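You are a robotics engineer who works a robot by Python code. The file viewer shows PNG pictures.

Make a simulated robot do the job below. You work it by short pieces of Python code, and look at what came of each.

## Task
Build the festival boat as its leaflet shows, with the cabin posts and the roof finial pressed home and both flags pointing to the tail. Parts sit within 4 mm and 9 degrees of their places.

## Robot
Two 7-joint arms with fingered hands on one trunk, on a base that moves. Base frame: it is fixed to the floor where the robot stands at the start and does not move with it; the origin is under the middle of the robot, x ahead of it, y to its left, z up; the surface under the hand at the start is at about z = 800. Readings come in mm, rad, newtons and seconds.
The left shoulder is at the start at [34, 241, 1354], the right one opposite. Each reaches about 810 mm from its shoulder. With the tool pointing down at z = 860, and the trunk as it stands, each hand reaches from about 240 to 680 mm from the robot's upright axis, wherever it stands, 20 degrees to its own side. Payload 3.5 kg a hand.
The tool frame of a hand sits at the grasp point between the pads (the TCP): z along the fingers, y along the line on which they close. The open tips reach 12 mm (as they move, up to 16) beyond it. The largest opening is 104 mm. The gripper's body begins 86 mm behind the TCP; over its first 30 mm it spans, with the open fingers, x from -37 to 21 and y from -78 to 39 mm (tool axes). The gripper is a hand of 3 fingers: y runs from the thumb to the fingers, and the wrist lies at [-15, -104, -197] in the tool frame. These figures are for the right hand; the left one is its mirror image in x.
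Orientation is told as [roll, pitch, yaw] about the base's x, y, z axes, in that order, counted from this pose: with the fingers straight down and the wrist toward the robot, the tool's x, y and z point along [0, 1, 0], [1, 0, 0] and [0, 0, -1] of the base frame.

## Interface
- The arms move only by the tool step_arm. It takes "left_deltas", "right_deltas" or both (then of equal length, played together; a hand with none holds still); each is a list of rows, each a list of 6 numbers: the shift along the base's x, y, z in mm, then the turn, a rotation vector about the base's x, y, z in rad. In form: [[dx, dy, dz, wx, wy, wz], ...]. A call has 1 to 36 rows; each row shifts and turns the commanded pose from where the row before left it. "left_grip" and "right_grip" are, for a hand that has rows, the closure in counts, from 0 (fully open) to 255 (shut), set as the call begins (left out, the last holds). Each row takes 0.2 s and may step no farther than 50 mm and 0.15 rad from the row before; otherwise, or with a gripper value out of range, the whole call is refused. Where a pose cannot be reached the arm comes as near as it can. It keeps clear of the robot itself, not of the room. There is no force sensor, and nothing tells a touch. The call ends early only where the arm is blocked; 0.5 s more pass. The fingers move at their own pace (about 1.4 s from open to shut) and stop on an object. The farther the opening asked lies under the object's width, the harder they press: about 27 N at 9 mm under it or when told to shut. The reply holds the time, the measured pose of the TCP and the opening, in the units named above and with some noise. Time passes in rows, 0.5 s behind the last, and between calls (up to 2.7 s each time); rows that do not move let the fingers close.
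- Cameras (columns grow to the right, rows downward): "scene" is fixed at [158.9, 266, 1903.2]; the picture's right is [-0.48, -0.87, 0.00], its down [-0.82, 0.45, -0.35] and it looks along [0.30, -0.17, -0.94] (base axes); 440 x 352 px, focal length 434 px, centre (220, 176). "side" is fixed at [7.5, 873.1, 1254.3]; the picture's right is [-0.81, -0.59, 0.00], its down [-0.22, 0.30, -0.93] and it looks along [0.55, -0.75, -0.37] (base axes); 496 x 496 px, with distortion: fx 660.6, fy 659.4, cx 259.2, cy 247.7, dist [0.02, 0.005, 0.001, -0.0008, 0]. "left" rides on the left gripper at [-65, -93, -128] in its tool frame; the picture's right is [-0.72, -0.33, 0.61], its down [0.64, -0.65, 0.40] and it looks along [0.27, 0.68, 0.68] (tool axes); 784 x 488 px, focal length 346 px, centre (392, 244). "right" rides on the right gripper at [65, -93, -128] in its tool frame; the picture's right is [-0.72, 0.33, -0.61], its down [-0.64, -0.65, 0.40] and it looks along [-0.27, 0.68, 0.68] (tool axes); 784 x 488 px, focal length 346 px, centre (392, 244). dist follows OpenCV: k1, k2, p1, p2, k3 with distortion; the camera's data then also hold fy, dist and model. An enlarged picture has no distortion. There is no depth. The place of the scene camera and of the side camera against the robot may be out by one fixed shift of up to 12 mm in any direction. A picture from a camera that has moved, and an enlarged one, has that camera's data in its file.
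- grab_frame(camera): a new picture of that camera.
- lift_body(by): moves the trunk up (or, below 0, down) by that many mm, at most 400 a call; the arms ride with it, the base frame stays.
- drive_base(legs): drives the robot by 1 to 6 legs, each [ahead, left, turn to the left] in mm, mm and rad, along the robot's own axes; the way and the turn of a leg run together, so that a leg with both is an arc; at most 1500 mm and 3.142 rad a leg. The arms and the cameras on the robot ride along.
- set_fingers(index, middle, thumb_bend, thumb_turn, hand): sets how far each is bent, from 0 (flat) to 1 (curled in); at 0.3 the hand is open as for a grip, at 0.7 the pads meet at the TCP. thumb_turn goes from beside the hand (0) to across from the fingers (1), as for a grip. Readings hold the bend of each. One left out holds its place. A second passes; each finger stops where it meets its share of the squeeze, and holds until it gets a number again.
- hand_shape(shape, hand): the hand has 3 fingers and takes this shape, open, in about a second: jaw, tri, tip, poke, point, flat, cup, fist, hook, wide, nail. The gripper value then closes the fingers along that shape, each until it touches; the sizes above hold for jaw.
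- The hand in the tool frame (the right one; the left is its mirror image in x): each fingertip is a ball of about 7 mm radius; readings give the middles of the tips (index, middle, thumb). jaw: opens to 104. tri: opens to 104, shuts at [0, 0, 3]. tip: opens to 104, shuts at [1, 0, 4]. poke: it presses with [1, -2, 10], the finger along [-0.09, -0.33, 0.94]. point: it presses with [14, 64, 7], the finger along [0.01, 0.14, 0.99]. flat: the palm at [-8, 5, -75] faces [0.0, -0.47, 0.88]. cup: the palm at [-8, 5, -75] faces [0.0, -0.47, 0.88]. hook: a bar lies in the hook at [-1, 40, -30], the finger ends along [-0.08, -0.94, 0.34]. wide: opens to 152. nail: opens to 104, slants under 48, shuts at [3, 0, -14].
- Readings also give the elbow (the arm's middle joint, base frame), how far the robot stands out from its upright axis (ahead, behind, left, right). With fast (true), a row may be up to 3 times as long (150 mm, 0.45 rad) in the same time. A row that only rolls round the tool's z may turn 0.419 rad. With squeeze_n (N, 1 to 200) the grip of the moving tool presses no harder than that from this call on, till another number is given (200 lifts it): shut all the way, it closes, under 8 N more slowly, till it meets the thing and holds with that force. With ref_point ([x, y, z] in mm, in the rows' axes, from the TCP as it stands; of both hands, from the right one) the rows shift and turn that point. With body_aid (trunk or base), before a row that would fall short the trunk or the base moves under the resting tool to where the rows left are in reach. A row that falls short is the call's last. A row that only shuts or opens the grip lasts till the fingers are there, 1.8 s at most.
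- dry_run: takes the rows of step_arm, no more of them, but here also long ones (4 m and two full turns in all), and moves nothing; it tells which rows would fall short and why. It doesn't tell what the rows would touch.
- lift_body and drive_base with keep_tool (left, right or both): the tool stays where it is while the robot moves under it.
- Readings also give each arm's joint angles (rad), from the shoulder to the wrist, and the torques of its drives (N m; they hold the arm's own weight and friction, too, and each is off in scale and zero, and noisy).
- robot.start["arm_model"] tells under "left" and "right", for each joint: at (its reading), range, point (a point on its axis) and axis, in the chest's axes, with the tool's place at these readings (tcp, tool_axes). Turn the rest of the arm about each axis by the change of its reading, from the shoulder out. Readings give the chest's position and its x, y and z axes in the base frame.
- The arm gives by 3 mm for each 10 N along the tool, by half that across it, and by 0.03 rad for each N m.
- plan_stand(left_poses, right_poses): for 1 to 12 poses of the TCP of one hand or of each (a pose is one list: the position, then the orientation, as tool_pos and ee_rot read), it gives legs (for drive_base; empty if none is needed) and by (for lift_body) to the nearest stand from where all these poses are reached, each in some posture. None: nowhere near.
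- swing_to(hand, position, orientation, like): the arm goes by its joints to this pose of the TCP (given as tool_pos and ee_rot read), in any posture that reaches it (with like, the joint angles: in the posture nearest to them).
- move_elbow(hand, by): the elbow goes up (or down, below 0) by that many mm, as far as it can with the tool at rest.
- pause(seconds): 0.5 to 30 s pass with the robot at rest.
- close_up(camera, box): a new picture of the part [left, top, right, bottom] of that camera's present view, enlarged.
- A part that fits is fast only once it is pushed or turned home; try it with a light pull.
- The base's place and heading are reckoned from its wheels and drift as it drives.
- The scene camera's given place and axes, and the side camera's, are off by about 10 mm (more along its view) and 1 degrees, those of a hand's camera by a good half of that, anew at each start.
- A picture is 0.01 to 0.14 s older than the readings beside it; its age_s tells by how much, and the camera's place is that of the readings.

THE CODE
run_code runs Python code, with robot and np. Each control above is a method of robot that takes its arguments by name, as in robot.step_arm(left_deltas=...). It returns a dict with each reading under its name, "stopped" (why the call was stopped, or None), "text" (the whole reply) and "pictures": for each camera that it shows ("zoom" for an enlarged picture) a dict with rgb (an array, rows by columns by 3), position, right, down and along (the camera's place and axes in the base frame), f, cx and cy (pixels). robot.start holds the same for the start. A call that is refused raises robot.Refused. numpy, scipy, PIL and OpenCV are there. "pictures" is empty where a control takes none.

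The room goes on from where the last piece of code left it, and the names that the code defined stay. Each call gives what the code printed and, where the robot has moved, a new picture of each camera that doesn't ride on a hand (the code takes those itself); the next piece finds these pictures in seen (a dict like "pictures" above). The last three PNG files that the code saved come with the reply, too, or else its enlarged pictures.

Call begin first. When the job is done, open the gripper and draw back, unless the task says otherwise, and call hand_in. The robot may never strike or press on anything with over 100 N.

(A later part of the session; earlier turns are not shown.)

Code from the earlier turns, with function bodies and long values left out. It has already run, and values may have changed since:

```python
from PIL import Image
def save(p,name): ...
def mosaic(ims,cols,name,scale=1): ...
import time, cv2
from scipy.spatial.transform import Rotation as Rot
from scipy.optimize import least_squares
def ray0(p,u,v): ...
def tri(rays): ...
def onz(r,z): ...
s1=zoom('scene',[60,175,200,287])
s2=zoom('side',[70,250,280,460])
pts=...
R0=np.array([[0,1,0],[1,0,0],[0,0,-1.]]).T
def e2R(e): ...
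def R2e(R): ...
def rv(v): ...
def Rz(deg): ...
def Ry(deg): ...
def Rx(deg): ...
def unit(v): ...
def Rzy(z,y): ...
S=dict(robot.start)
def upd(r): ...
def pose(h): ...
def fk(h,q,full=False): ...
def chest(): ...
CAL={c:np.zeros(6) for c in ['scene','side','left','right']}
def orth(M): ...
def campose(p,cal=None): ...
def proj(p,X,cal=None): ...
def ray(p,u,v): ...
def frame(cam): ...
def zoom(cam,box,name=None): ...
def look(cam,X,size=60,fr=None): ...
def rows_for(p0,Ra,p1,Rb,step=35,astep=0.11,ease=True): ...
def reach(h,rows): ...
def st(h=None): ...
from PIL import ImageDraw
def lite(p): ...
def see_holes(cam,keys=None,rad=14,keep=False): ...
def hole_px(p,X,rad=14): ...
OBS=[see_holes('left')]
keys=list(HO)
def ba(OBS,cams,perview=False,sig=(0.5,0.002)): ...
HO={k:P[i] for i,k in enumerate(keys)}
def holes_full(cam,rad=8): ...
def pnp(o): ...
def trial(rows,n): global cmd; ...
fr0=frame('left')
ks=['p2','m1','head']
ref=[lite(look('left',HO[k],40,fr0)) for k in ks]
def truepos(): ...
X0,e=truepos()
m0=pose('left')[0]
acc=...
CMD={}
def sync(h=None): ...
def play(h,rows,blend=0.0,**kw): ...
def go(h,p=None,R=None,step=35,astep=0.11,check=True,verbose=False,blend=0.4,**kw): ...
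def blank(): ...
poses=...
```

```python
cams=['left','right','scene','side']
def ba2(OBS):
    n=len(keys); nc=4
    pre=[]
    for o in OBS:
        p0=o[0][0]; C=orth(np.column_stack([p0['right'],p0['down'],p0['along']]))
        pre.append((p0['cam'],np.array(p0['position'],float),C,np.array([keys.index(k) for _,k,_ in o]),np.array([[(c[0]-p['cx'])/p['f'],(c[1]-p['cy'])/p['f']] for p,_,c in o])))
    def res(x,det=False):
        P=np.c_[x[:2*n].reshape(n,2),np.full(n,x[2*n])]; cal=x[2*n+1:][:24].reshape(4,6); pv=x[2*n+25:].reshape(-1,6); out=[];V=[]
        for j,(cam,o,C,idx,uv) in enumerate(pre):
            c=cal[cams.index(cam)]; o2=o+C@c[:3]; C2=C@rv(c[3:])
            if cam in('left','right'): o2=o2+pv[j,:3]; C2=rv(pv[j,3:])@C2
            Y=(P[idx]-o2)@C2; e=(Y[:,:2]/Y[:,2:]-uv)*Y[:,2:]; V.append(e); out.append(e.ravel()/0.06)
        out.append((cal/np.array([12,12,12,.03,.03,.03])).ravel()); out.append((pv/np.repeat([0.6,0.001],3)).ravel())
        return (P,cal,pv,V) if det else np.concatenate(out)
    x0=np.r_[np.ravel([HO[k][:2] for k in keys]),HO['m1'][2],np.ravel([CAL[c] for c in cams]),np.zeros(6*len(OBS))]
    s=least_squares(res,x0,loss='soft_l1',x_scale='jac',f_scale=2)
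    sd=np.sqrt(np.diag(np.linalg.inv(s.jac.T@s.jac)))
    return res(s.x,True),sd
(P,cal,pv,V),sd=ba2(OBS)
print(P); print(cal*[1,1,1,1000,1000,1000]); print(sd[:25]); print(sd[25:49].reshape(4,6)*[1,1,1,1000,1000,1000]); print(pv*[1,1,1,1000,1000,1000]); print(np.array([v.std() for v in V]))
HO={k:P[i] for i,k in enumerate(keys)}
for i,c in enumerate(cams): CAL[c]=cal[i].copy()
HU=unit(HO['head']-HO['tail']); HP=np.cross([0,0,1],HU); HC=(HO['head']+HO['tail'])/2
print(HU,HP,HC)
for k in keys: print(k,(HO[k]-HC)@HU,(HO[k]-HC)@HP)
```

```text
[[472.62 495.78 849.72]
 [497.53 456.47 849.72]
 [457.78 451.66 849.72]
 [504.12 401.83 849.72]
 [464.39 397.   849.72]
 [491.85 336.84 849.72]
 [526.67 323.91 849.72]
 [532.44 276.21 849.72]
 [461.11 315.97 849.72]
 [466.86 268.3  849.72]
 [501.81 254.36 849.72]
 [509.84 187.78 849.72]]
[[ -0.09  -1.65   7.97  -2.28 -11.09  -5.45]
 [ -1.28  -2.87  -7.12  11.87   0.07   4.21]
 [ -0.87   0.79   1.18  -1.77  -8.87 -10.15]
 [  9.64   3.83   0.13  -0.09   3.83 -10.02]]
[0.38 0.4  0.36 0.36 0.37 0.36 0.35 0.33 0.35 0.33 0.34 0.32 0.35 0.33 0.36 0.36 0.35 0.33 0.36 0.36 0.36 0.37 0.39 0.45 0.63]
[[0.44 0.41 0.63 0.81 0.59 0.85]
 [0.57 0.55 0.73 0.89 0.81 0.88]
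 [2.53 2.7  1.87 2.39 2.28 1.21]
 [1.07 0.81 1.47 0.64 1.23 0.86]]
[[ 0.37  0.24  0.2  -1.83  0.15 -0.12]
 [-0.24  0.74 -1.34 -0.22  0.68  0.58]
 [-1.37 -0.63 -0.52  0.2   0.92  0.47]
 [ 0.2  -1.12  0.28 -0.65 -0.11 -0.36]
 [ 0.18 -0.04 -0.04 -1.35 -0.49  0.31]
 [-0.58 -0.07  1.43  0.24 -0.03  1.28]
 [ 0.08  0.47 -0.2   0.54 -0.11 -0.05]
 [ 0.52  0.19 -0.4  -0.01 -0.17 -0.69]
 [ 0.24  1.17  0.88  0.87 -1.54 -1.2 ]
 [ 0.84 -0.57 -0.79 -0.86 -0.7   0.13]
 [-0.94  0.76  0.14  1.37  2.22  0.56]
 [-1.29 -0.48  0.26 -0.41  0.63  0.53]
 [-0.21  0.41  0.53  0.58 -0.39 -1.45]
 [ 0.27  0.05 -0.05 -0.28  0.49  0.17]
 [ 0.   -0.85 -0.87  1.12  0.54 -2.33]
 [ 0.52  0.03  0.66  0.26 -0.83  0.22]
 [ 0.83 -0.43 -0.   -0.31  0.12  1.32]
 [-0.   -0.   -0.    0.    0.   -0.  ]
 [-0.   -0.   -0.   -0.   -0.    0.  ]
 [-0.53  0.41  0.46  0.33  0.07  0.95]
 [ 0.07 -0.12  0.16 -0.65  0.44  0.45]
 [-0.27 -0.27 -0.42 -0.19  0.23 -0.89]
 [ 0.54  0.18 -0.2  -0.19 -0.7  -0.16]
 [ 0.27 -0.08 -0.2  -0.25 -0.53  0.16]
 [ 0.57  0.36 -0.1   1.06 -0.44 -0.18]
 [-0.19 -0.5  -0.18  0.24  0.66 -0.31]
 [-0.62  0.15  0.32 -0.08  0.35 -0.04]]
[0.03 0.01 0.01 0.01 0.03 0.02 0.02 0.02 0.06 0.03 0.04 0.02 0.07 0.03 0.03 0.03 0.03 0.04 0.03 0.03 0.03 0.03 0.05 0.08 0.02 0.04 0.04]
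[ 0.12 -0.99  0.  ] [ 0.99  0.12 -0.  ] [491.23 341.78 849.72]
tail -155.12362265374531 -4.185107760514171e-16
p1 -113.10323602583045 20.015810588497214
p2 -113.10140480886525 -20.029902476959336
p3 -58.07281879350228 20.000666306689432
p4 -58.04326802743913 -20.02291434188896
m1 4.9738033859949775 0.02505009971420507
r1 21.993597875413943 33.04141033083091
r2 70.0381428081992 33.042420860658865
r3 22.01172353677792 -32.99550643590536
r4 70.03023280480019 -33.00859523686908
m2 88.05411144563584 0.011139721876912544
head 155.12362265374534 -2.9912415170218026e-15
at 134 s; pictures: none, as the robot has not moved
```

```python
HL={'tail':(-155,0),'p1':(-113,20),'p2':(-113,-20),'p3':(-58,20),'p4':(-58,-20),'m1':(5,0),'r1':(22,33),'r2':(70,33),'r3':(22,-33),'r4':(70,-33),'m2':(88,0),'head':(155,0)}
ZD=849.8; HC[2]=ZD
HO={k:HC+HU*a+HP*b for k,(a,b) in HL.items()}
def ortho(p,c,size=100,n=500,grid=10,ax=((0,-1,0),(-1,0,0))):
    # plane through c; picture right = ax[0], picture down = ax[1]
    a,b=np.array(ax[0],float),np.array(ax[1],float); t=(np.arange(n)+0.5)/n*size-size/2
    X=np.array(c,float)+t[None,:,None]*a+t[:,None,None]*b
    uv=(proj(p,X)-0.5).astype(np.float32)
    im=cv2.remap(p['rgb'],uv[...,0],uv[...,1],cv2.INTER_CUBIC)
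    return im
go('right',[480,-200,1000],Ry(20)@R0); upd(robot.pause(seconds=0.5)); st('right')
f=frame('right'); save(f,'a.png')
```

```text
right [481.1, -198.7, 999.2] [-0.002, 0.353, 0.005] w 103.9 q [1.244, 0.719, -1.489, 1.641, 1.038, -1.262, 0.979] elb [264.0, -420.3, 1266.9]
chest [14.8, -0.6, 1353.5] [0.9992, 0.0, -0.0397] base [0.1, -1.6, 0.001]
at 138 s; pictures: scene, side, a.png
```

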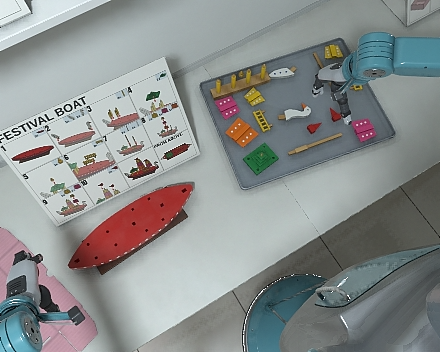

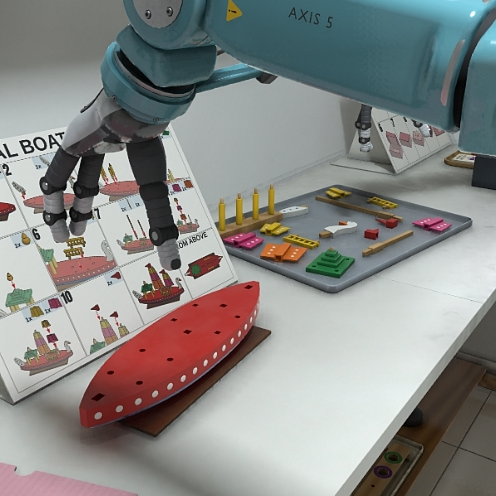

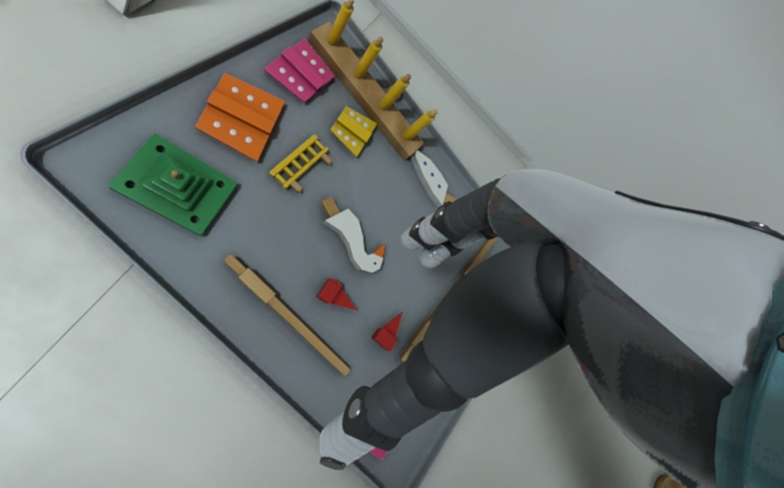

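```python
fr=frame('right'); fs=frame('scene'); fd=frame('side'); fd['f']=660.
PP={'swan':(352,238),'tail':(432,180),'flagA':(336,294),'flagB':(388,332),'roof':(175,184),'orange':(240,115),'pink1':(300,70),'yel1':(354,131),'rail1':(300,163),'mastS':(287,315)}
PP={k:onz(ray(fr,*v),812) for k,v in PP.items()}
for k,v in {'yel2':(333,52),'rail2':(354,78),'pink2':(364,128),'mastL':(327,85),'finial':(241,75)}.items(): PP[k]=onz(ray(fs,*v),812)
for k in PP: print(k,PP[k])
VW={}
for k in PP:
    sz={'mastS':200,'mastL':240}.get(k,90)
    VW[k]=[look('right',PP[k],sz,fr),look('scene',PP[k],sz,fs),look('side',PP[k],sz,fd)]
def show3(ks,name):
    rows=[]
    for k in ks:
        r=[v['rgb'] for v in VW[k] if v is not None]; rows.append(np.hstack([np.pad(i,((0,500-i.shape[0]),(0,(800 if i.shape[1]>700 else 500)-i.shape[1]),(0,0))) for i in r]))
    mosaic(rows,1,name)
show3(['swan','tail'],'a.png'); show3(['flagA','flagB'],'b.png')
```

```text
swan [ 575.47 -193.49  812.  ]
tail [ 707.16 -229.67  812.  ]
flagA [ 516.92 -215.79  812.  ]
flagB [ 519.95 -287.9   812.  ]
roof [504.01 -38.93 812.  ]
orange [596.15 -30.1  812.  ]
pink1 [685.09 -34.2  812.  ]
yel1 [ 677.32 -119.44  812.  ]
rail1 [ 600.87 -101.54  812.  ]
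mastS [ 471.79 -188.96  812.  ]
yel2 [ 700.16 -400.61  812.  ]
rail2 [ 595.68 -404.53  812.  ]
pink2 [ 448.42 -337.42  812.  ]
mastL [ 613.29 -322.69  812.  ]
finial [ 761.11 -120.57  812.  ]
at 138 s; pictures: a.png, b.png
```

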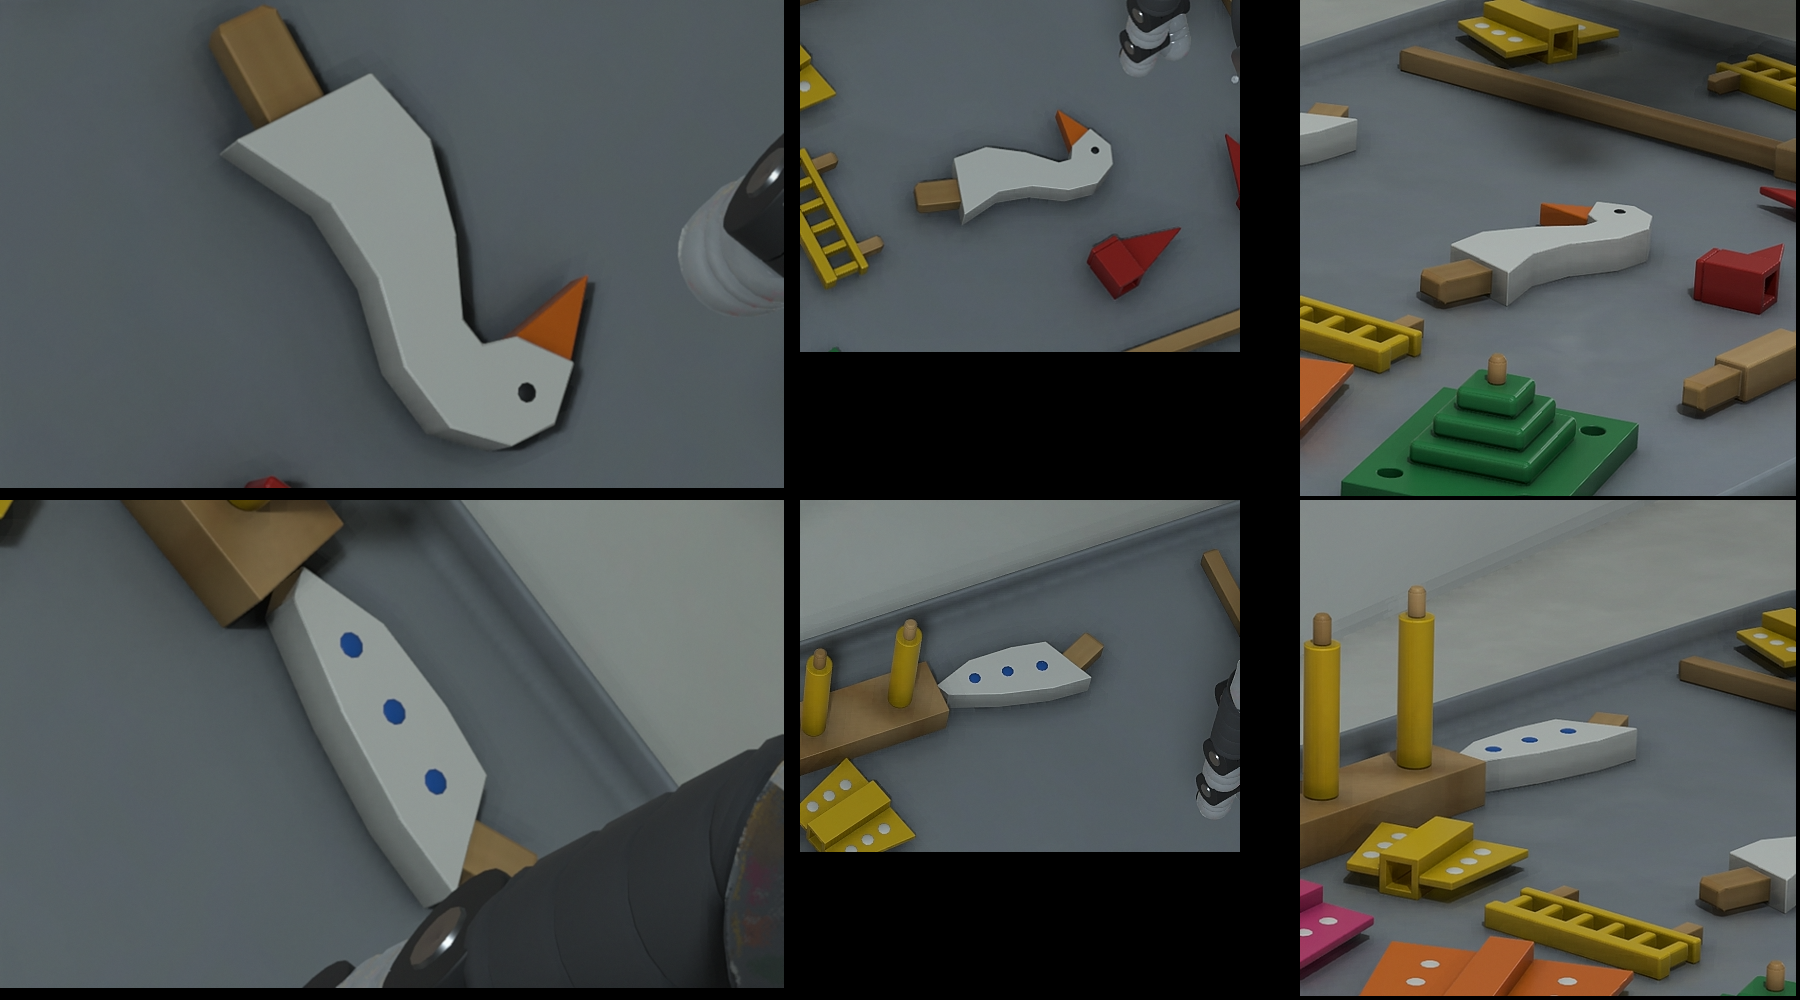

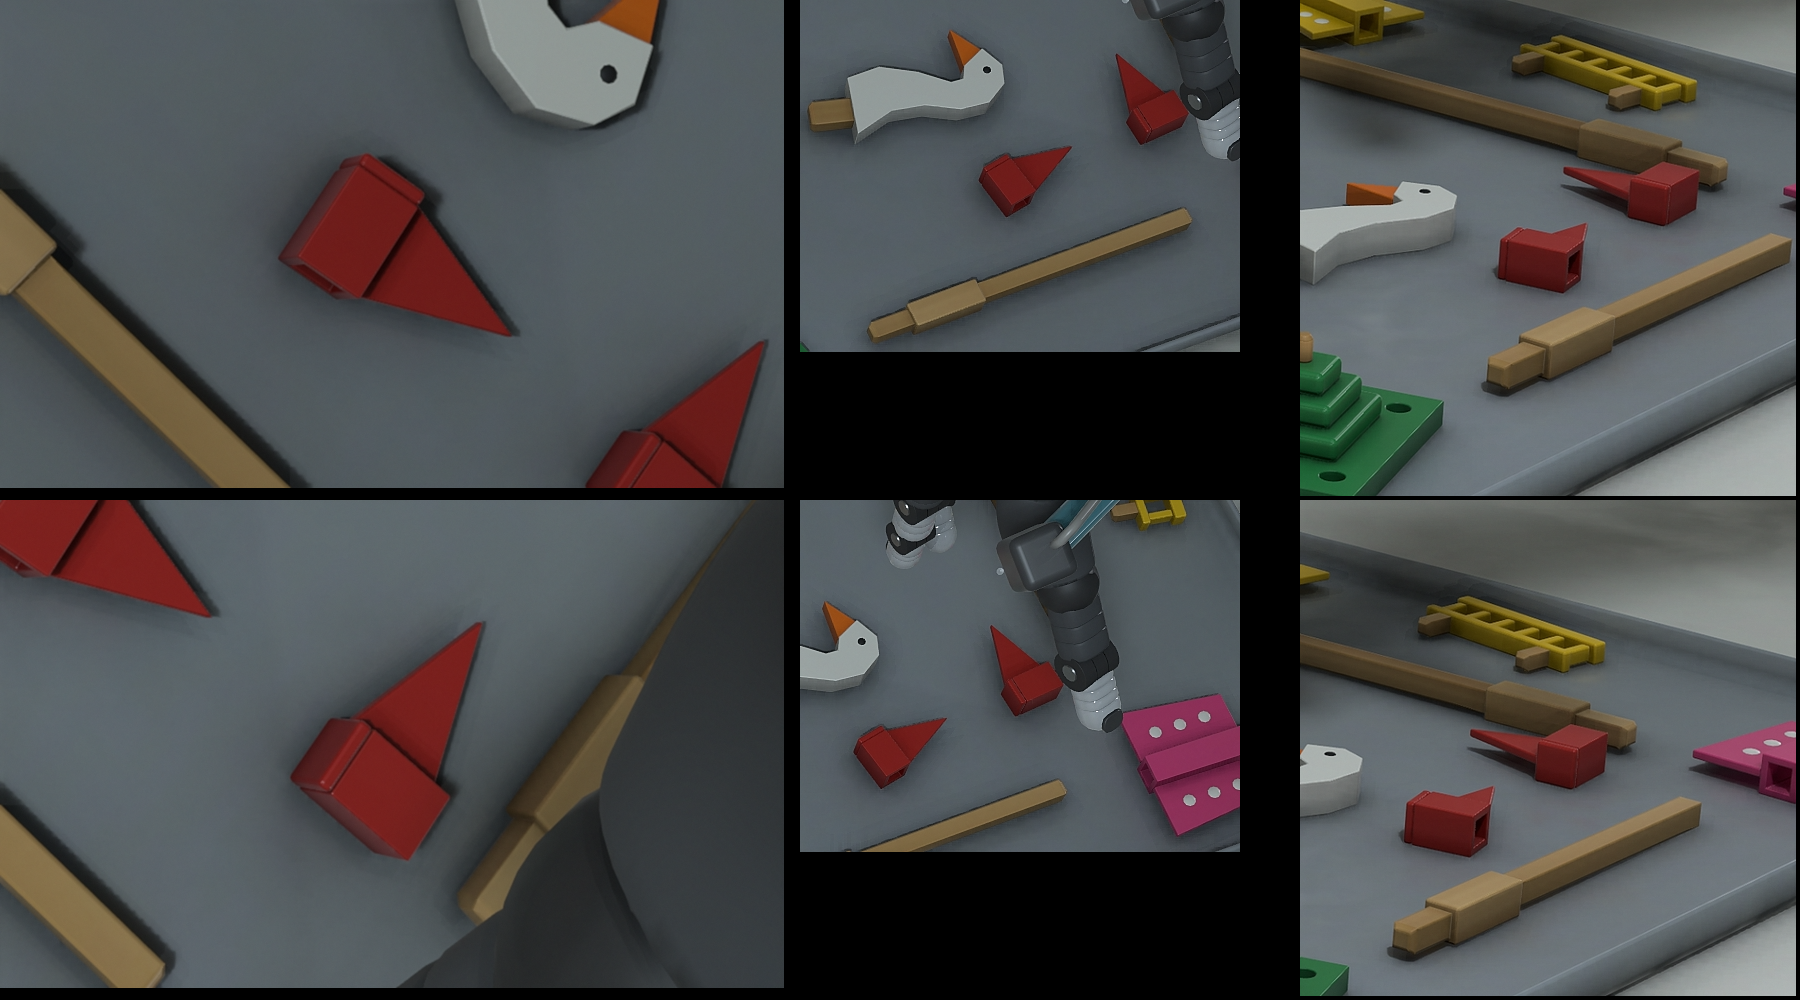

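```python
def T3(k,a,b,c,row=0):
    v=VW[k]; rs=[]
    for p,uv,ox in zip(v,(a,b,c),(0,800,1300)):
        if uv is not None: rs.append(ray(p,uv[0]-ox,uv[1]-500*row))
    X,e=tri(rs); print(k,X,np.array(e)); return X
T3('swan',(527,392),(1095,150),(1619,211))
T3('swan',(372,74),(955,158),(1452,244))
T3('swan',(239,139),(965,210),(1508,267))
T3('swan',(220,154),(962,224),(1507,304))
T3('tail',(351,645),(975,678),(1493,749),1)
T3('tail',(394,712),(1007,671),(1529,740),1)
T3('tail',(436,782),(1042,665),(1568,731),1)
T3('flagA',(512,335),(1071,147),(1586,225))
show3(['roof','rail1'],'a.png'); show3(['orange','pink1'],'b.png'); show3(['yel1','mastS'],'c.png')
```

```text
swan [ 569.79 -229.84  815.65] [0.58 0.25 0.41]
swan [ 597.49 -170.27  815.24] [0.38 0.25 0.23]
swan [ 570.59 -159.26  816.88] [1.03 0.79 0.24]
swan [ 570.22 -159.26  804.56] [0.56 0.32 0.25]
tail [ 715.63 -208.59  815.3 ] [0.42 0.23 0.35]
tail [ 711.53 -224.67  815.14] [0.6  0.47 0.33]
tail [ 706.25 -241.31  815.22] [0.48 0.36 0.25]
flagA [ 518.25 -245.06  810.86] [0.62 0.46 0.3 ]
at 138 s; pictures: a.png, b.png, c.png
```

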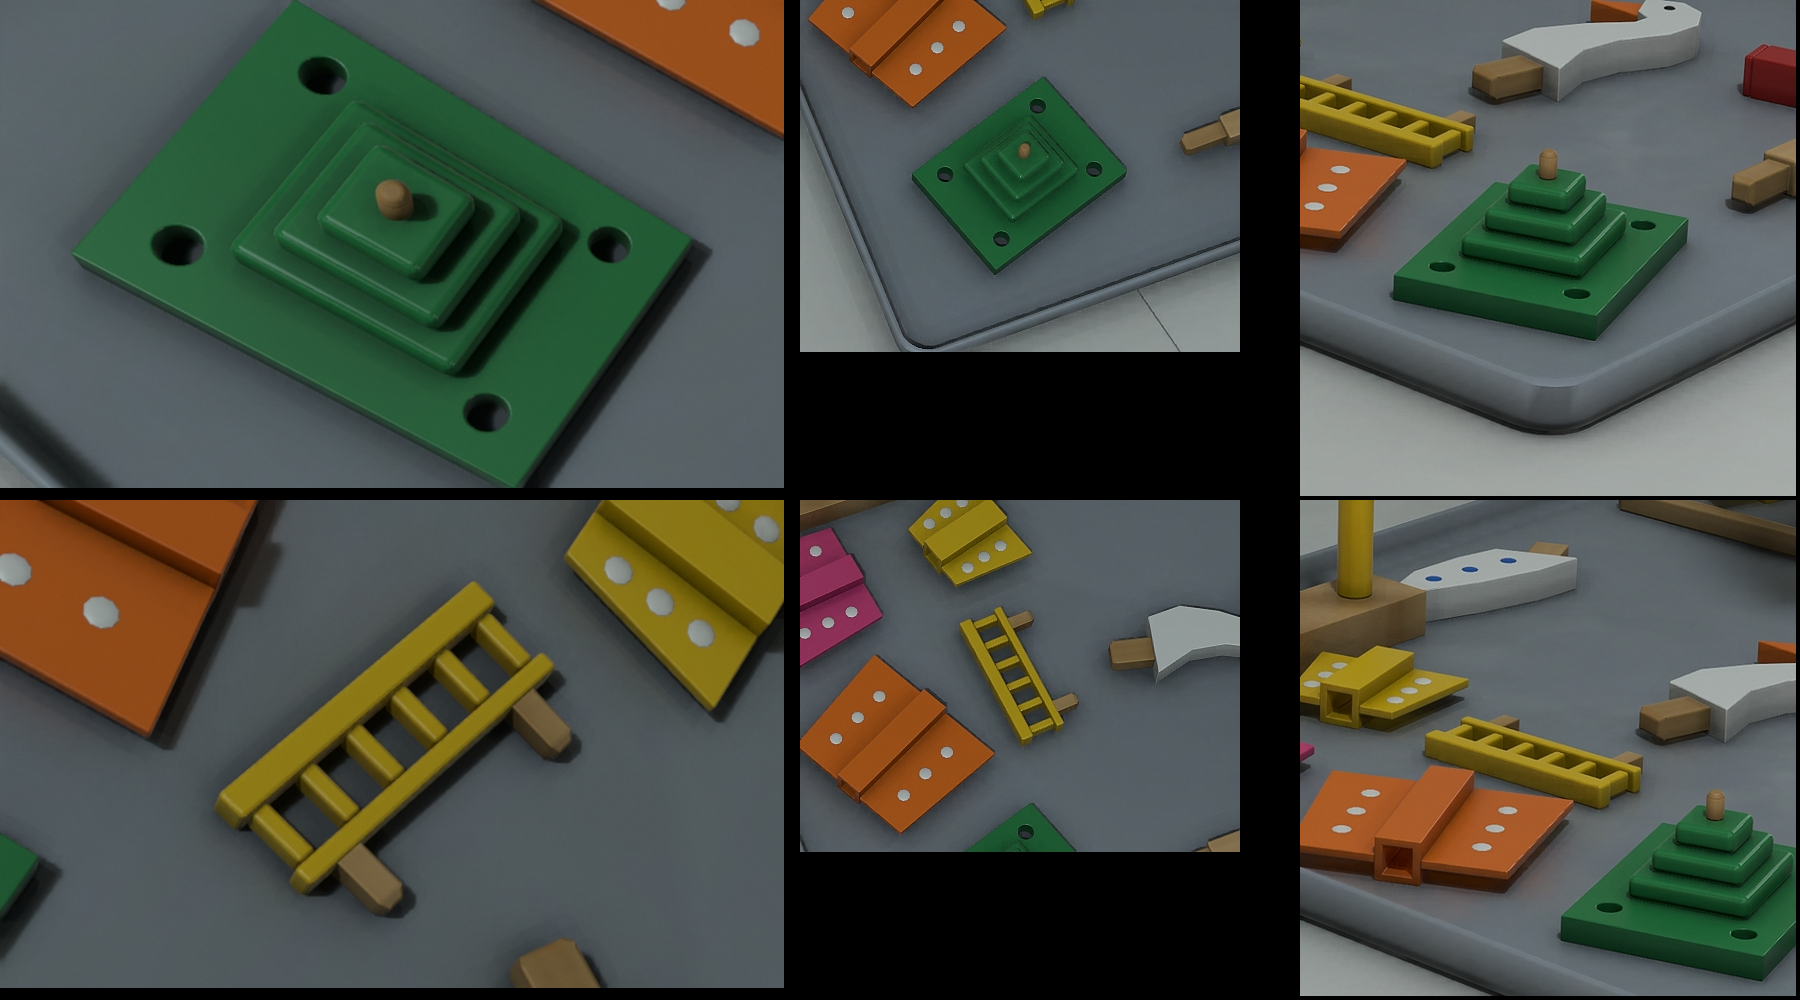

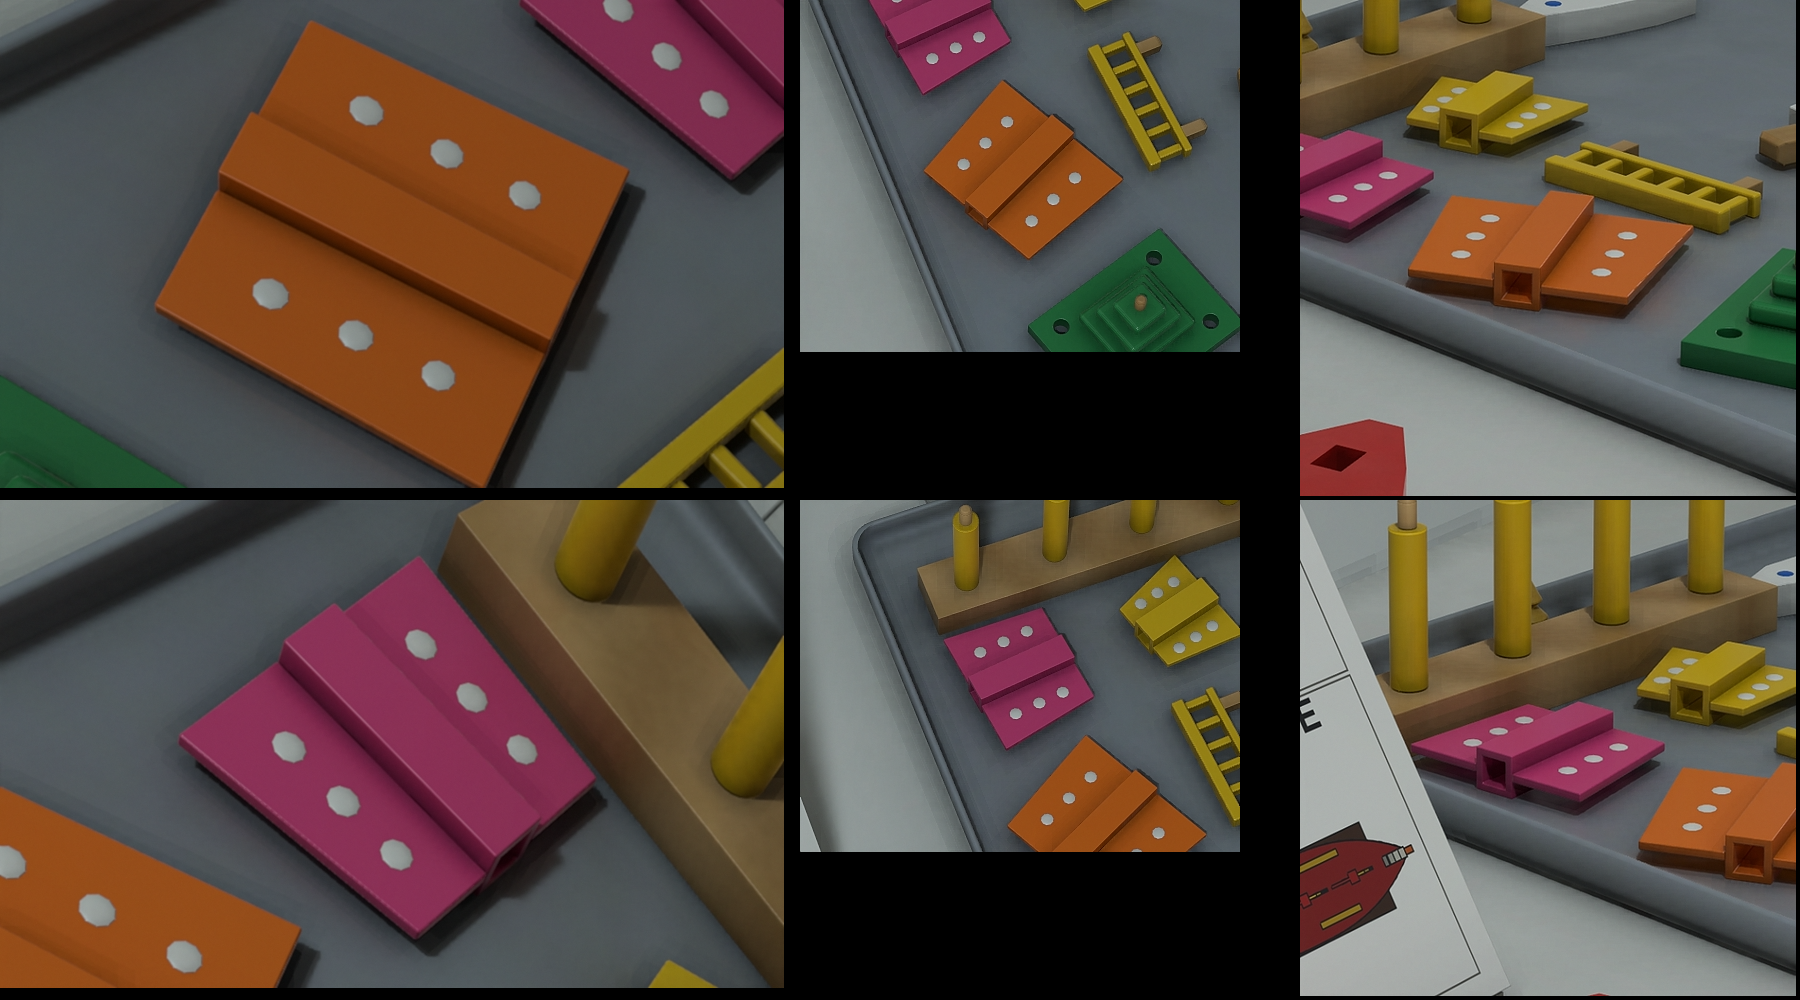

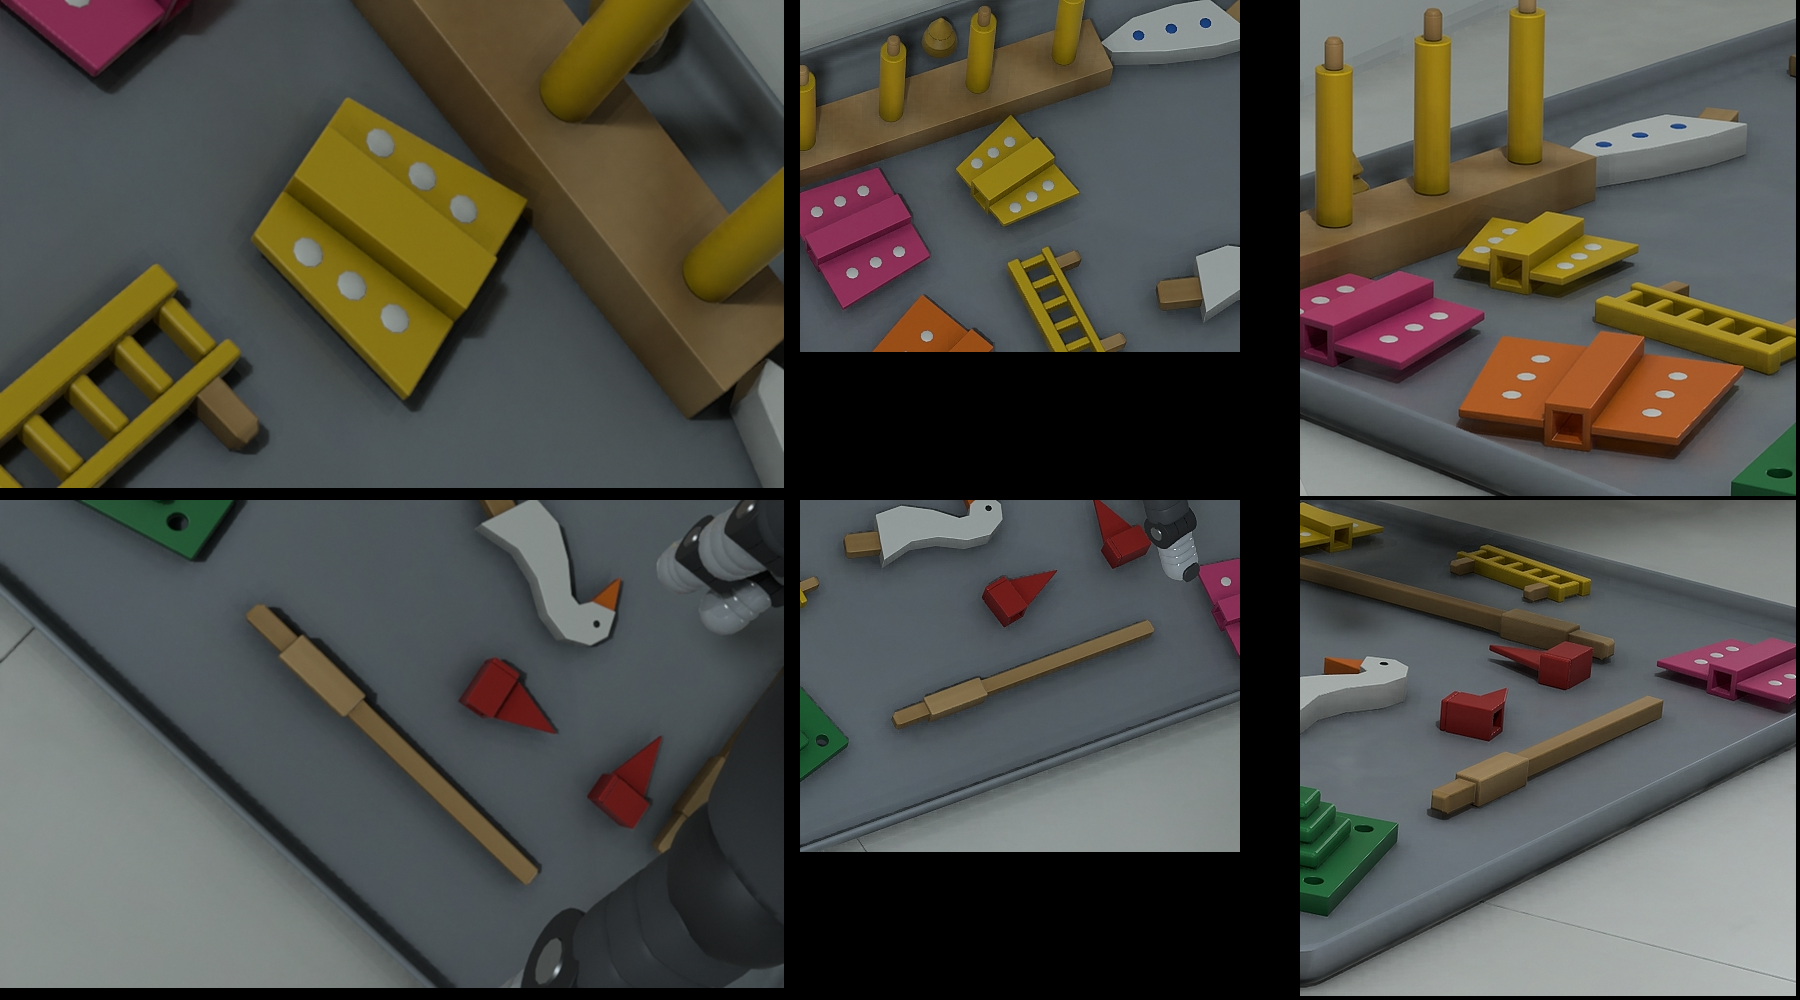

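```python
TP=[]
def addp(k,A,B,Cc,row=0):
    for a,b,c in zip(A,B,Cc):
        TP.append((k,[(lite(p),np.array([uv[0]-ox+.5,uv[1]-500*row+.5])) for p,uv,ox in zip(VW[k],(a,b,c),(0,800,1300)) if uv is not None]))
addp('swan',[(527,392)],[(1095,150)],[(1619,211)])
addp('tail',[(351,645),(394,712),(436,782)],[(975,678),(1007,671),(1042,665)],[(1493,749),(1529,740),(1568,731)],1)
addp('roof',[(322,75),(177,245),(609,244),(486,412)],[(945,174),(1001,239),(1038,106),(1094,169)],[(1442,266),(1576,293),None,(1643,225)])
addp('orange',[(366,110),(446,153),(524,195),(270,293),(355,335),(438,375)],[(964,164),(985,143),(1007,122),(1032,221),(1053,199),(1075,178)],[(1461,254),(1475,236),(1490,218),(1601,272),(1614,254),(1627,236)])
addp('pink1',[(421,644),(471,697),(521,749),(289,747),(343,801),(396,854)],[(980,652),(1003,642),(1027,631),(1016,714),(1039,703),(1063,692)],[(1472,742),(1498,731),(1524,720),(1567,770),(1593,759),(1618,747)],1)
addp('yel1',[(380,143),(422,176),(463,209),(307,252),(351,285),(395,318)],[(977,163),(993,153),(1009,142),(1015,208),(1032,197),(1048,186)],[(1482,247),(1496,240),(1510,233),(1565,266),(1579,256),(1593,247)])
fixobs=[o for o in OBS if o[0][0]['cam'] in('scene','side')]
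X0=np.array([tri([ray(p,*c) for p,c in ob])[0] for _,ob in TP])
def res(x,det=False):
    cal={'scene':x[:6],'side':x[6:12],'right':CAL['right']+x[12:18]}; X=x[18:].reshape(-1,3); out=[]
    for o in fixobs:
        for p,k,c in o: out.append((proj(p,HO[k],cal[p['cam']])-c)*np.linalg.norm(HO[k]-p['position'])/p['f']/0.06)
    for Xi,(k,ob) in zip(X,TP):
        for p,c in ob: out.append((proj(p,Xi,cal[p['cam']])-c)*np.linalg.norm(Xi-p['position'])/p['f']/0.15)
    out.append(x[12:18]/np.repeat([0.7,0.001],3))
    out.append([(X[0,2]-X[1,2])/0.1,(X[2,2]-X[3,2])/0.1]); out.append((X[4:8,2]-X[4:8,2].mean())/0.1); out.append((X[8:,2]-X[8:,2].mean())/0.15)
    return np.concatenate(out)
s=least_squares(res,np.r_[CAL['scene'],CAL['side'],np.zeros(6),X0.ravel()],loss='soft_l1',x_scale='jac',f_scale=2)
print(s.x[:18].reshape(3,6)*[1,1,1,1e3,1e3,1e3],np.sqrt(np.mean(s.fun**2)))
CAL['scene']=s.x[:6].copy(); CAL['side']=s.x[6:12].copy(); TX=s.x[18:].reshape(-1,3); print(TX)
dv=s.x[12:18].copy()
_cp=campose
def campose(p,cal=None):
    C=orth(np.column_stack([p['right'],p['down'],p['along']])); o=np.array(p['position'],float)
    c=(CAL[p['cam']]+p.get('dv',0)) if cal is None else cal
    o=o+C@c[:3]; C=C@rv(c[3:])
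    if 'D' in p: Rm,t=p['D']; o=Rm@o+t; C=Rm@C
    return o,C
for k in VW:
    if VW[k][0] is not None: VW[k][0]['dv']=dv
def gridim(im,size,step=10,org=(0,0)):
    I=Image.fromarray(im).convert('RGBA'); O=Image.new('RGBA',I.size); d=ImageDraw.Draw(O); n=im.shape[0]; s=n/size
    for t in np.arange(-200,201,step):
        u=n/2+(t-org[0])*s; v=n/2+(t-org[1])*s
        if 0<=u<n: d.line([u,0,u,n],fill=(0,255,255,70)); d.text((u+2,2),str(int(t)),fill=(255,255,255,255))
        w=n/2-(t-org[1])*s
        if 0<=w<n: d.line([0,w,n,w],fill=(0,255,255,70)); d.text((2,w+2),str(int(t)),fill=(255,255,255,255))
    return np.array(Image.alpha_composite(I,O).convert('RGB'))
blank()
```

```text
[[  0.76   2.26   2.25  -0.54 -10.51  -9.76]
 [  9.61   3.68   0.54  -0.26   3.85  -9.98]
 [ -0.93  -0.99   0.42   0.12   0.18  -0.49]] 0.639825949883753
[[ 569.55 -228.96  815.76]
 [ 714.99 -207.6   815.73]
 [ 710.93 -223.67  815.51]
 [ 705.72 -240.32  815.52]
 [ 520.73   -8.96  811.81]
 [ 481.32  -15.69  811.76]
 [ 530.01  -63.23  811.79]
 [ 490.69  -69.95  811.76]
 [ 613.06   -9.24  812.3 ]
 [ 617.9   -23.28  812.23]
 [ 622.55  -37.6   812.29]
 [ 572.77  -22.77  812.3 ]
 [ 577.64  -36.91  812.21]
 [ 582.36  -51.18  812.19]
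 [ 705.71  -23.6   812.28]
 [ 705.29  -35.94  812.24]
 [ 704.96  -48.58  812.28]
 [ 668.58  -22.82  812.24]
 [ 668.35  -35.24  812.17]
 [ 668.08  -47.79  812.26]
 [ 692.07 -104.06  812.5 ]
 [ 693.47 -113.77  812.28]
 [ 695.01 -123.64  812.02]
 [ 662.27 -108.05  812.2 ]
 [ 663.65 -118.05  812.3 ]
 [ 665.15 -127.98  812.24]]
at 138 s; pictures: a.png
```

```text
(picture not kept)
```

```python
ZF=803.7
def px2(k,pts_,z,row=0,v=0):
    ox=(0,800,1300)[v]
    return np.array([onz(ray(VW[k][v],u-ox+.5,w-500*row+.5),z) for u,w in pts_])
def frame_lying(o,F):
    # part frame: X=F (to the bow), Y=port (up on the tray), Z=U
    F=unit([F[0],F[1],0]); Y=np.array([0,0,1.]); return np.array([o[0],o[1],o[2]]),np.column_stack([F,Y,np.cross(F,Y)])
def loc(T,X): return (np.asarray(X)-T[0])@T[1]
def wld(T,X): return np.asarray(X,float)@T[1].T+T[0]
PT={}
sw=px2('swan',[(239,139),(372,74),(430,139),(456,233),(463,320),(482,343),(517,337),(573,362),(555,423),(512,446),(447,428),(404,367),(380,276),(331,203)],815.7)
PT['swan']=frame_lying((sw[0]+sw[1])/2-[0,0,6],sw[1]-sw[0]); print('swan',PT['swan'][0],PT['swan'][1][:,2]); print(loc(PT['swan'],sw)[:,[0,2]].T)
tl=px2('tail',[(1091,677),(1046,642),(970,661),(942,686),(952,696),(1007,696),(1052,690)],815.7,1,1)
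PT['tail']=frame_lying((tl[0]+tl[1])/2-[0,0,6],tl[0]-tl[1]); print('tail',PT['tail'][0],PT['tail'][1][:,2]); print(loc(PT['tail'],tl)[:,[0,2]].T)
print(loc(PT['tail'],px2('tail',[(458,889),(486,775),(449,712),(385,622),(304,567),(295,600),(343,711),(398,812)],815.7,1))[:,[0,2]].T)
def sailframe(d):
    a=d[:3].mean(0);b=d[3:].mean(0); U=unit((d[0]+d[3])-(d[2]+d[5]))
    return a,b,U
for k,i,sg in [('orange',8,1),('pink1',14,-1),('yel1',20,1)]:
    d=TX[i:i+6]; c=d.mean(0); U=unit((d[0]+d[3])-(d[2]+d[5]))*sg; c[2]=ZF+7
    PT[k]=frame_lying(c,np.cross([0,0,1],U)); print(k,PT[k][0],PT[k][1][:,2]); print(loc(PT[k],d)[:,[0,2]].T)
print(loc(PT['orange'],px2('orange',[(311,21),(628,171),(485,484),(156,304)],812.2))[:,[0,2]].T,loc(PT['orange'],px2('orange',[(253,113),(220,176),(549,341),(578,276)],817.7))[:,[0,2]].T)
print(loc(PT['pink1'],px2('pink1',[(419,556),(595,776),(418,929),(180,736)],812.2,1))[:,[0,2]].T,loc(PT['pink1'],px2('pink1',[(335,604),(285,641),(491,862),(540,820)],817.7,1))[:,[0,2]].T)
print(loc(PT['yel1'],px2('yel1',[(347,98),(526,201),(408,391),(254,236)],812.2))[:,[0,2]].T,loc(PT['yel1'],px2('yel1',[(328,127),(293,175),(463,307),(497,259)],817.7))[:,[0,2]].T)
rl=px2('rail1',[(298,884),(553,664)],811,1); PT['rail1']=frame_lying(rl.mean(0)-[0,0,3.5],rl[0]-rl[1]); print(PT['rail1'])
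ms=px2('mastS',[(289,646),(533,877)],813,1); U=unit(ms[1]-ms[0]); PT['mastS']=frame_lying(ms[0]-[0,0,4],np.cross([0,0,1],U)); print(PT['mastS'])
fa=px2('flagA',[(298,257),(350,297),(368,156)],817.7); U=unit(fa[2]-fa[0]); PT['flagA']=frame_lying((fa[0]+fa[1])/2-[0,0,7],np.cross([0,0,1],U)); print(PT['flagA'])
def plan(k,y,org,size,v=0,n=600):
    T=PT[k]; return gridim(ortho(VW[k][v],wld(T,[org[0],y,org[1]]),size,n,ax=(T[1][:,0],-T[1][:,2])),size,5 if size<110 else 10,org)
mosaic([plan('swan',4,(0,25),100),plan('tail',4,(-15,20),100,1),plan('rail1',3.5,(0,5),80),plan('mastS',4,(0,55),160),plan('flagA',7,(-10,10),50),plan('mastS',4,(0,10),60)],3,'a.png')
```

```text
swan [ 583.66 -163.85  809.7 ] [-0.38 -0.93  0.  ]
[[-14.57  14.57  18.74  14.24   7.04   8.21  15.13  22.99  13.59   3.6   -6.07  -7.75  -3.34  -4.93]
 [ -0.    -0.    15.53  33.22  47.94  53.41  55.77  65.3   73.37  72.75  63.59  49.98  33.41  17.58]]
tail [ 702.35 -253.28  809.7 ] [-0.31  0.95  0.  ]
[[ 14.49 -14.49 -34.18 -34.59 -27.3   -7.98   5.6 ]
 [  0.    -0.    33.91  54.02  54.89  36.41  18.72]]
[[ 13.35 -14.74 -23.87 -35.32 -36.72 -28.49 -10.8    4.03]
 [ -0.29   0.14  12.94  33.57  55.21  54.97  37.22  18.42]]
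orange [597.71 -30.16 810.7 ] [-0.32  0.95  0.  ]
[[-21.22 -21.33 -21.17  21.29  21.18  21.25]
 [ 14.94   0.1  -14.96  14.95  -0.   -15.03]]
pink1 [686.83 -35.66 810.7 ] [-0.03 -1.    0.  ]
[[ 18.58  18.46  18.45 -18.57 -18.48 -18.44]
 [-12.53  -0.19  12.46 -12.38   0.04  12.6 ]]
yel1 [ 678.6  -115.92  810.7 ] [-0.15  0.99  0.  ]
[[-15.05 -15.02 -15.11  15.01  15.1   15.07]
 [  9.78  -0.04 -10.03  10.17   0.08  -9.96]]
[[-32.53 -37.21  37.04  32.67]
 [ 29.51 -29.79 -29.97  29.5 ]] [[ -6.61   7.6    7.33  -7.87]
 [ 29.36  29.15 -29.9  -29.75]]
[[ 32.5   26.85 -26.49 -33.05]
 [-24.7   24.42  24.54 -24.3 ]] [[  6.61  -6.91  -8.51   6.06]
 [-24.56 -24.53  25.2   25.21]]
[[-18.64 -26.12  26.16  19.18]
 [ 19.53 -19.79 -19.35  19.59]] [[ -6.51   6.9    7.08  -6.63]
 [ 19.49  19.9  -19.35 -20.15]]
(array([ 602.92, -108.5 ,  807.5 ]), array([[-1.  ,  0.  ,  0.08],
       [ 0.08,  0.  ,  1.  ],
       [ 0.  ,  1.  , -0.  ]]))
(array([ 478.53, -131.61,  809.  ]), array([[ 0.99,  0.  , -0.11],
       [-0.11,  0.  , -0.99],
       [ 0.  ,  1.  ,  0.  ]]))
(array([ 503.66, -206.73,  810.7 ]), array([[-0.04,  0.  ,  1.  ],
       [ 1.  ,  0.  ,  0.04],
       [ 0.  ,  1.  , -0.  ]]))
at 138 s; pictures: a.png
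```

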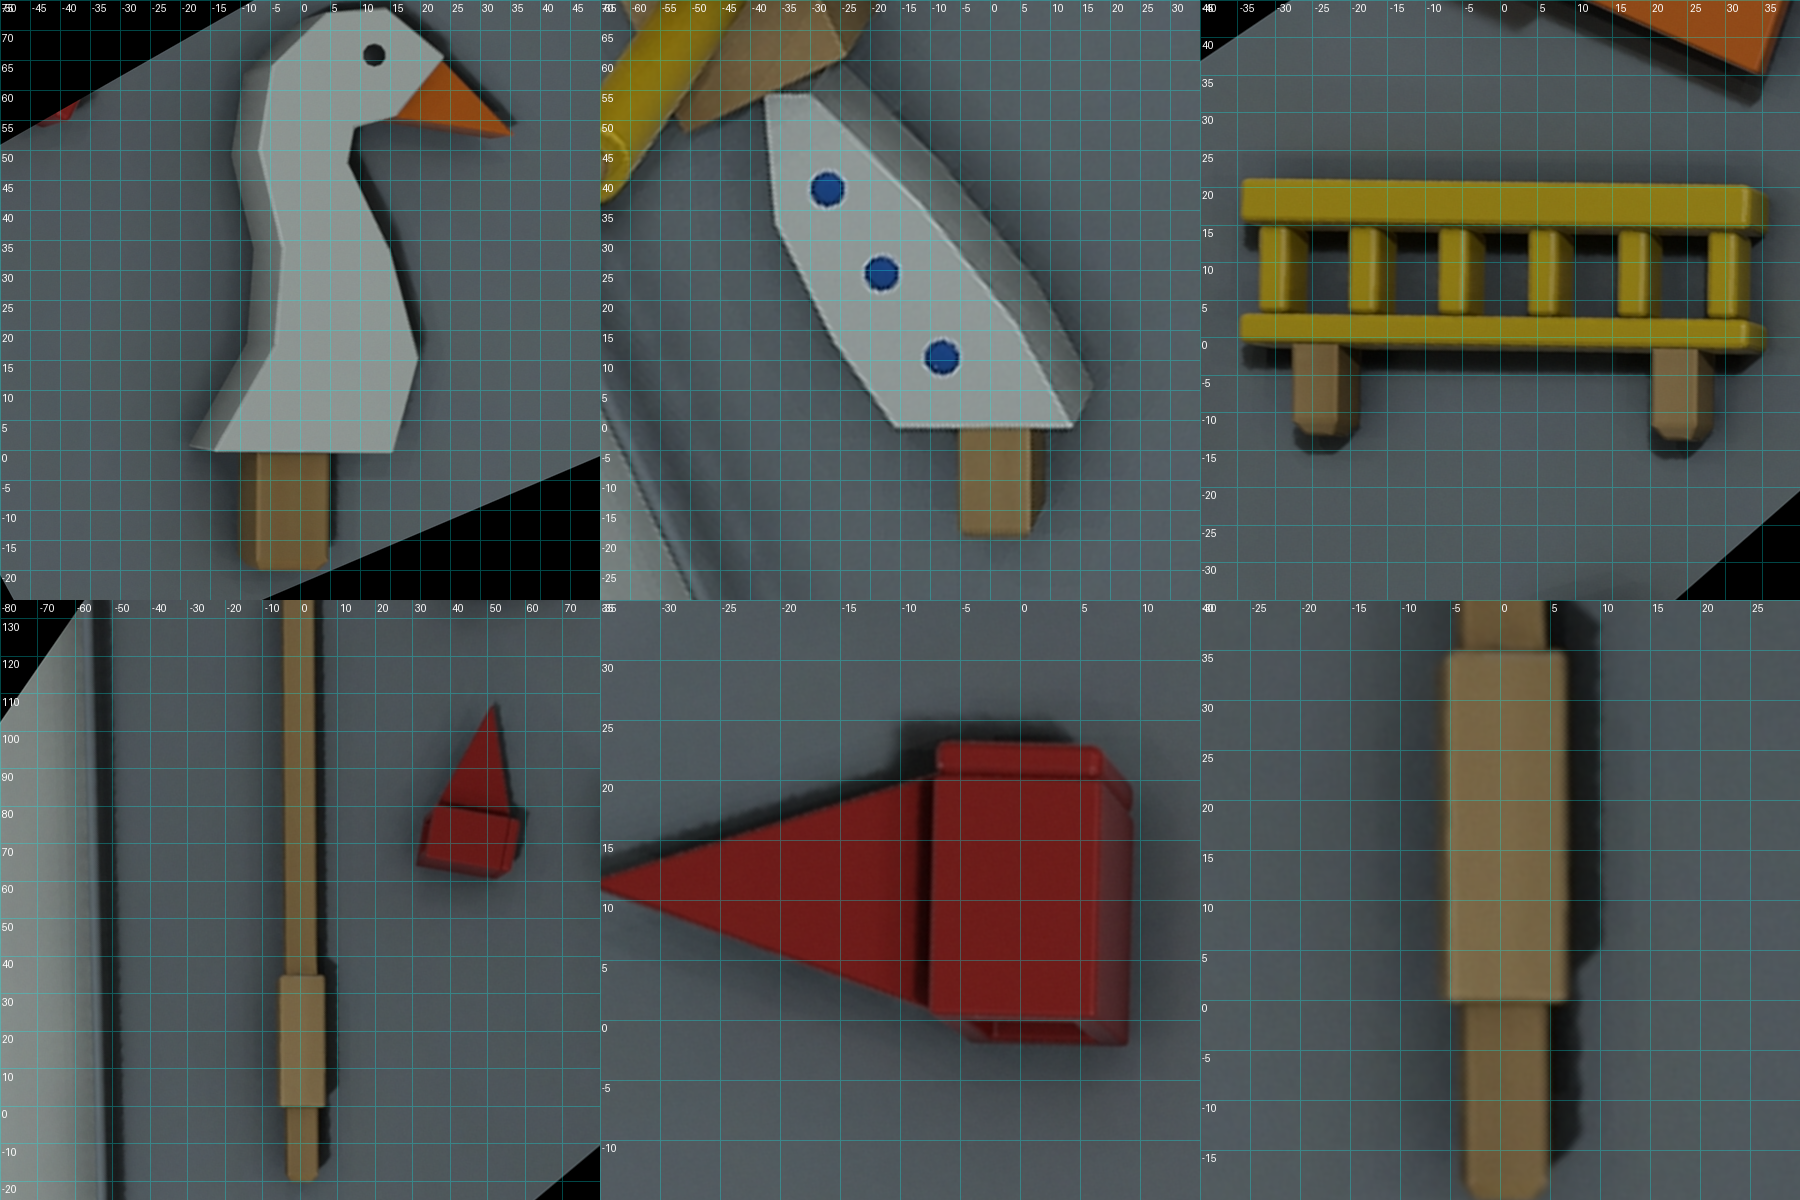

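```python
fl=frame('left'); ims=[]
for k in ['tail','p2','m1','r3']:
    p=look('left',HO[k],30,fl); c=hole_px(p,HO[k],6); X=onz(ray(p,*c),ZD); print(k,X-HO[k])
    ims.append(gridim(ortho(p,X,20,400,ax=(HU,-HP)),20,2))
mosaic(ims,4,'a.png')
VW['posts']=[look('right',[735,-100,850],190),look('scene',[735,-100,850],190),look('side',[735,-100,850],190,fd)]
VW['finial']=[look('right',[761,-115,815],60),look('scene',[761,-115,815],60),look('side',[761,-115,815],60,fd)]
show3(['posts','finial'],'b.png')
```

```text
tail [-0.63 -0.79  0.  ]
p2 [-0.67 -0.66  0.  ]
m1 [-0.8  -0.61  0.  ]
r3 [-0.77 -0.58  0.  ]
at 138 s; pictures: a.png, b.png
```

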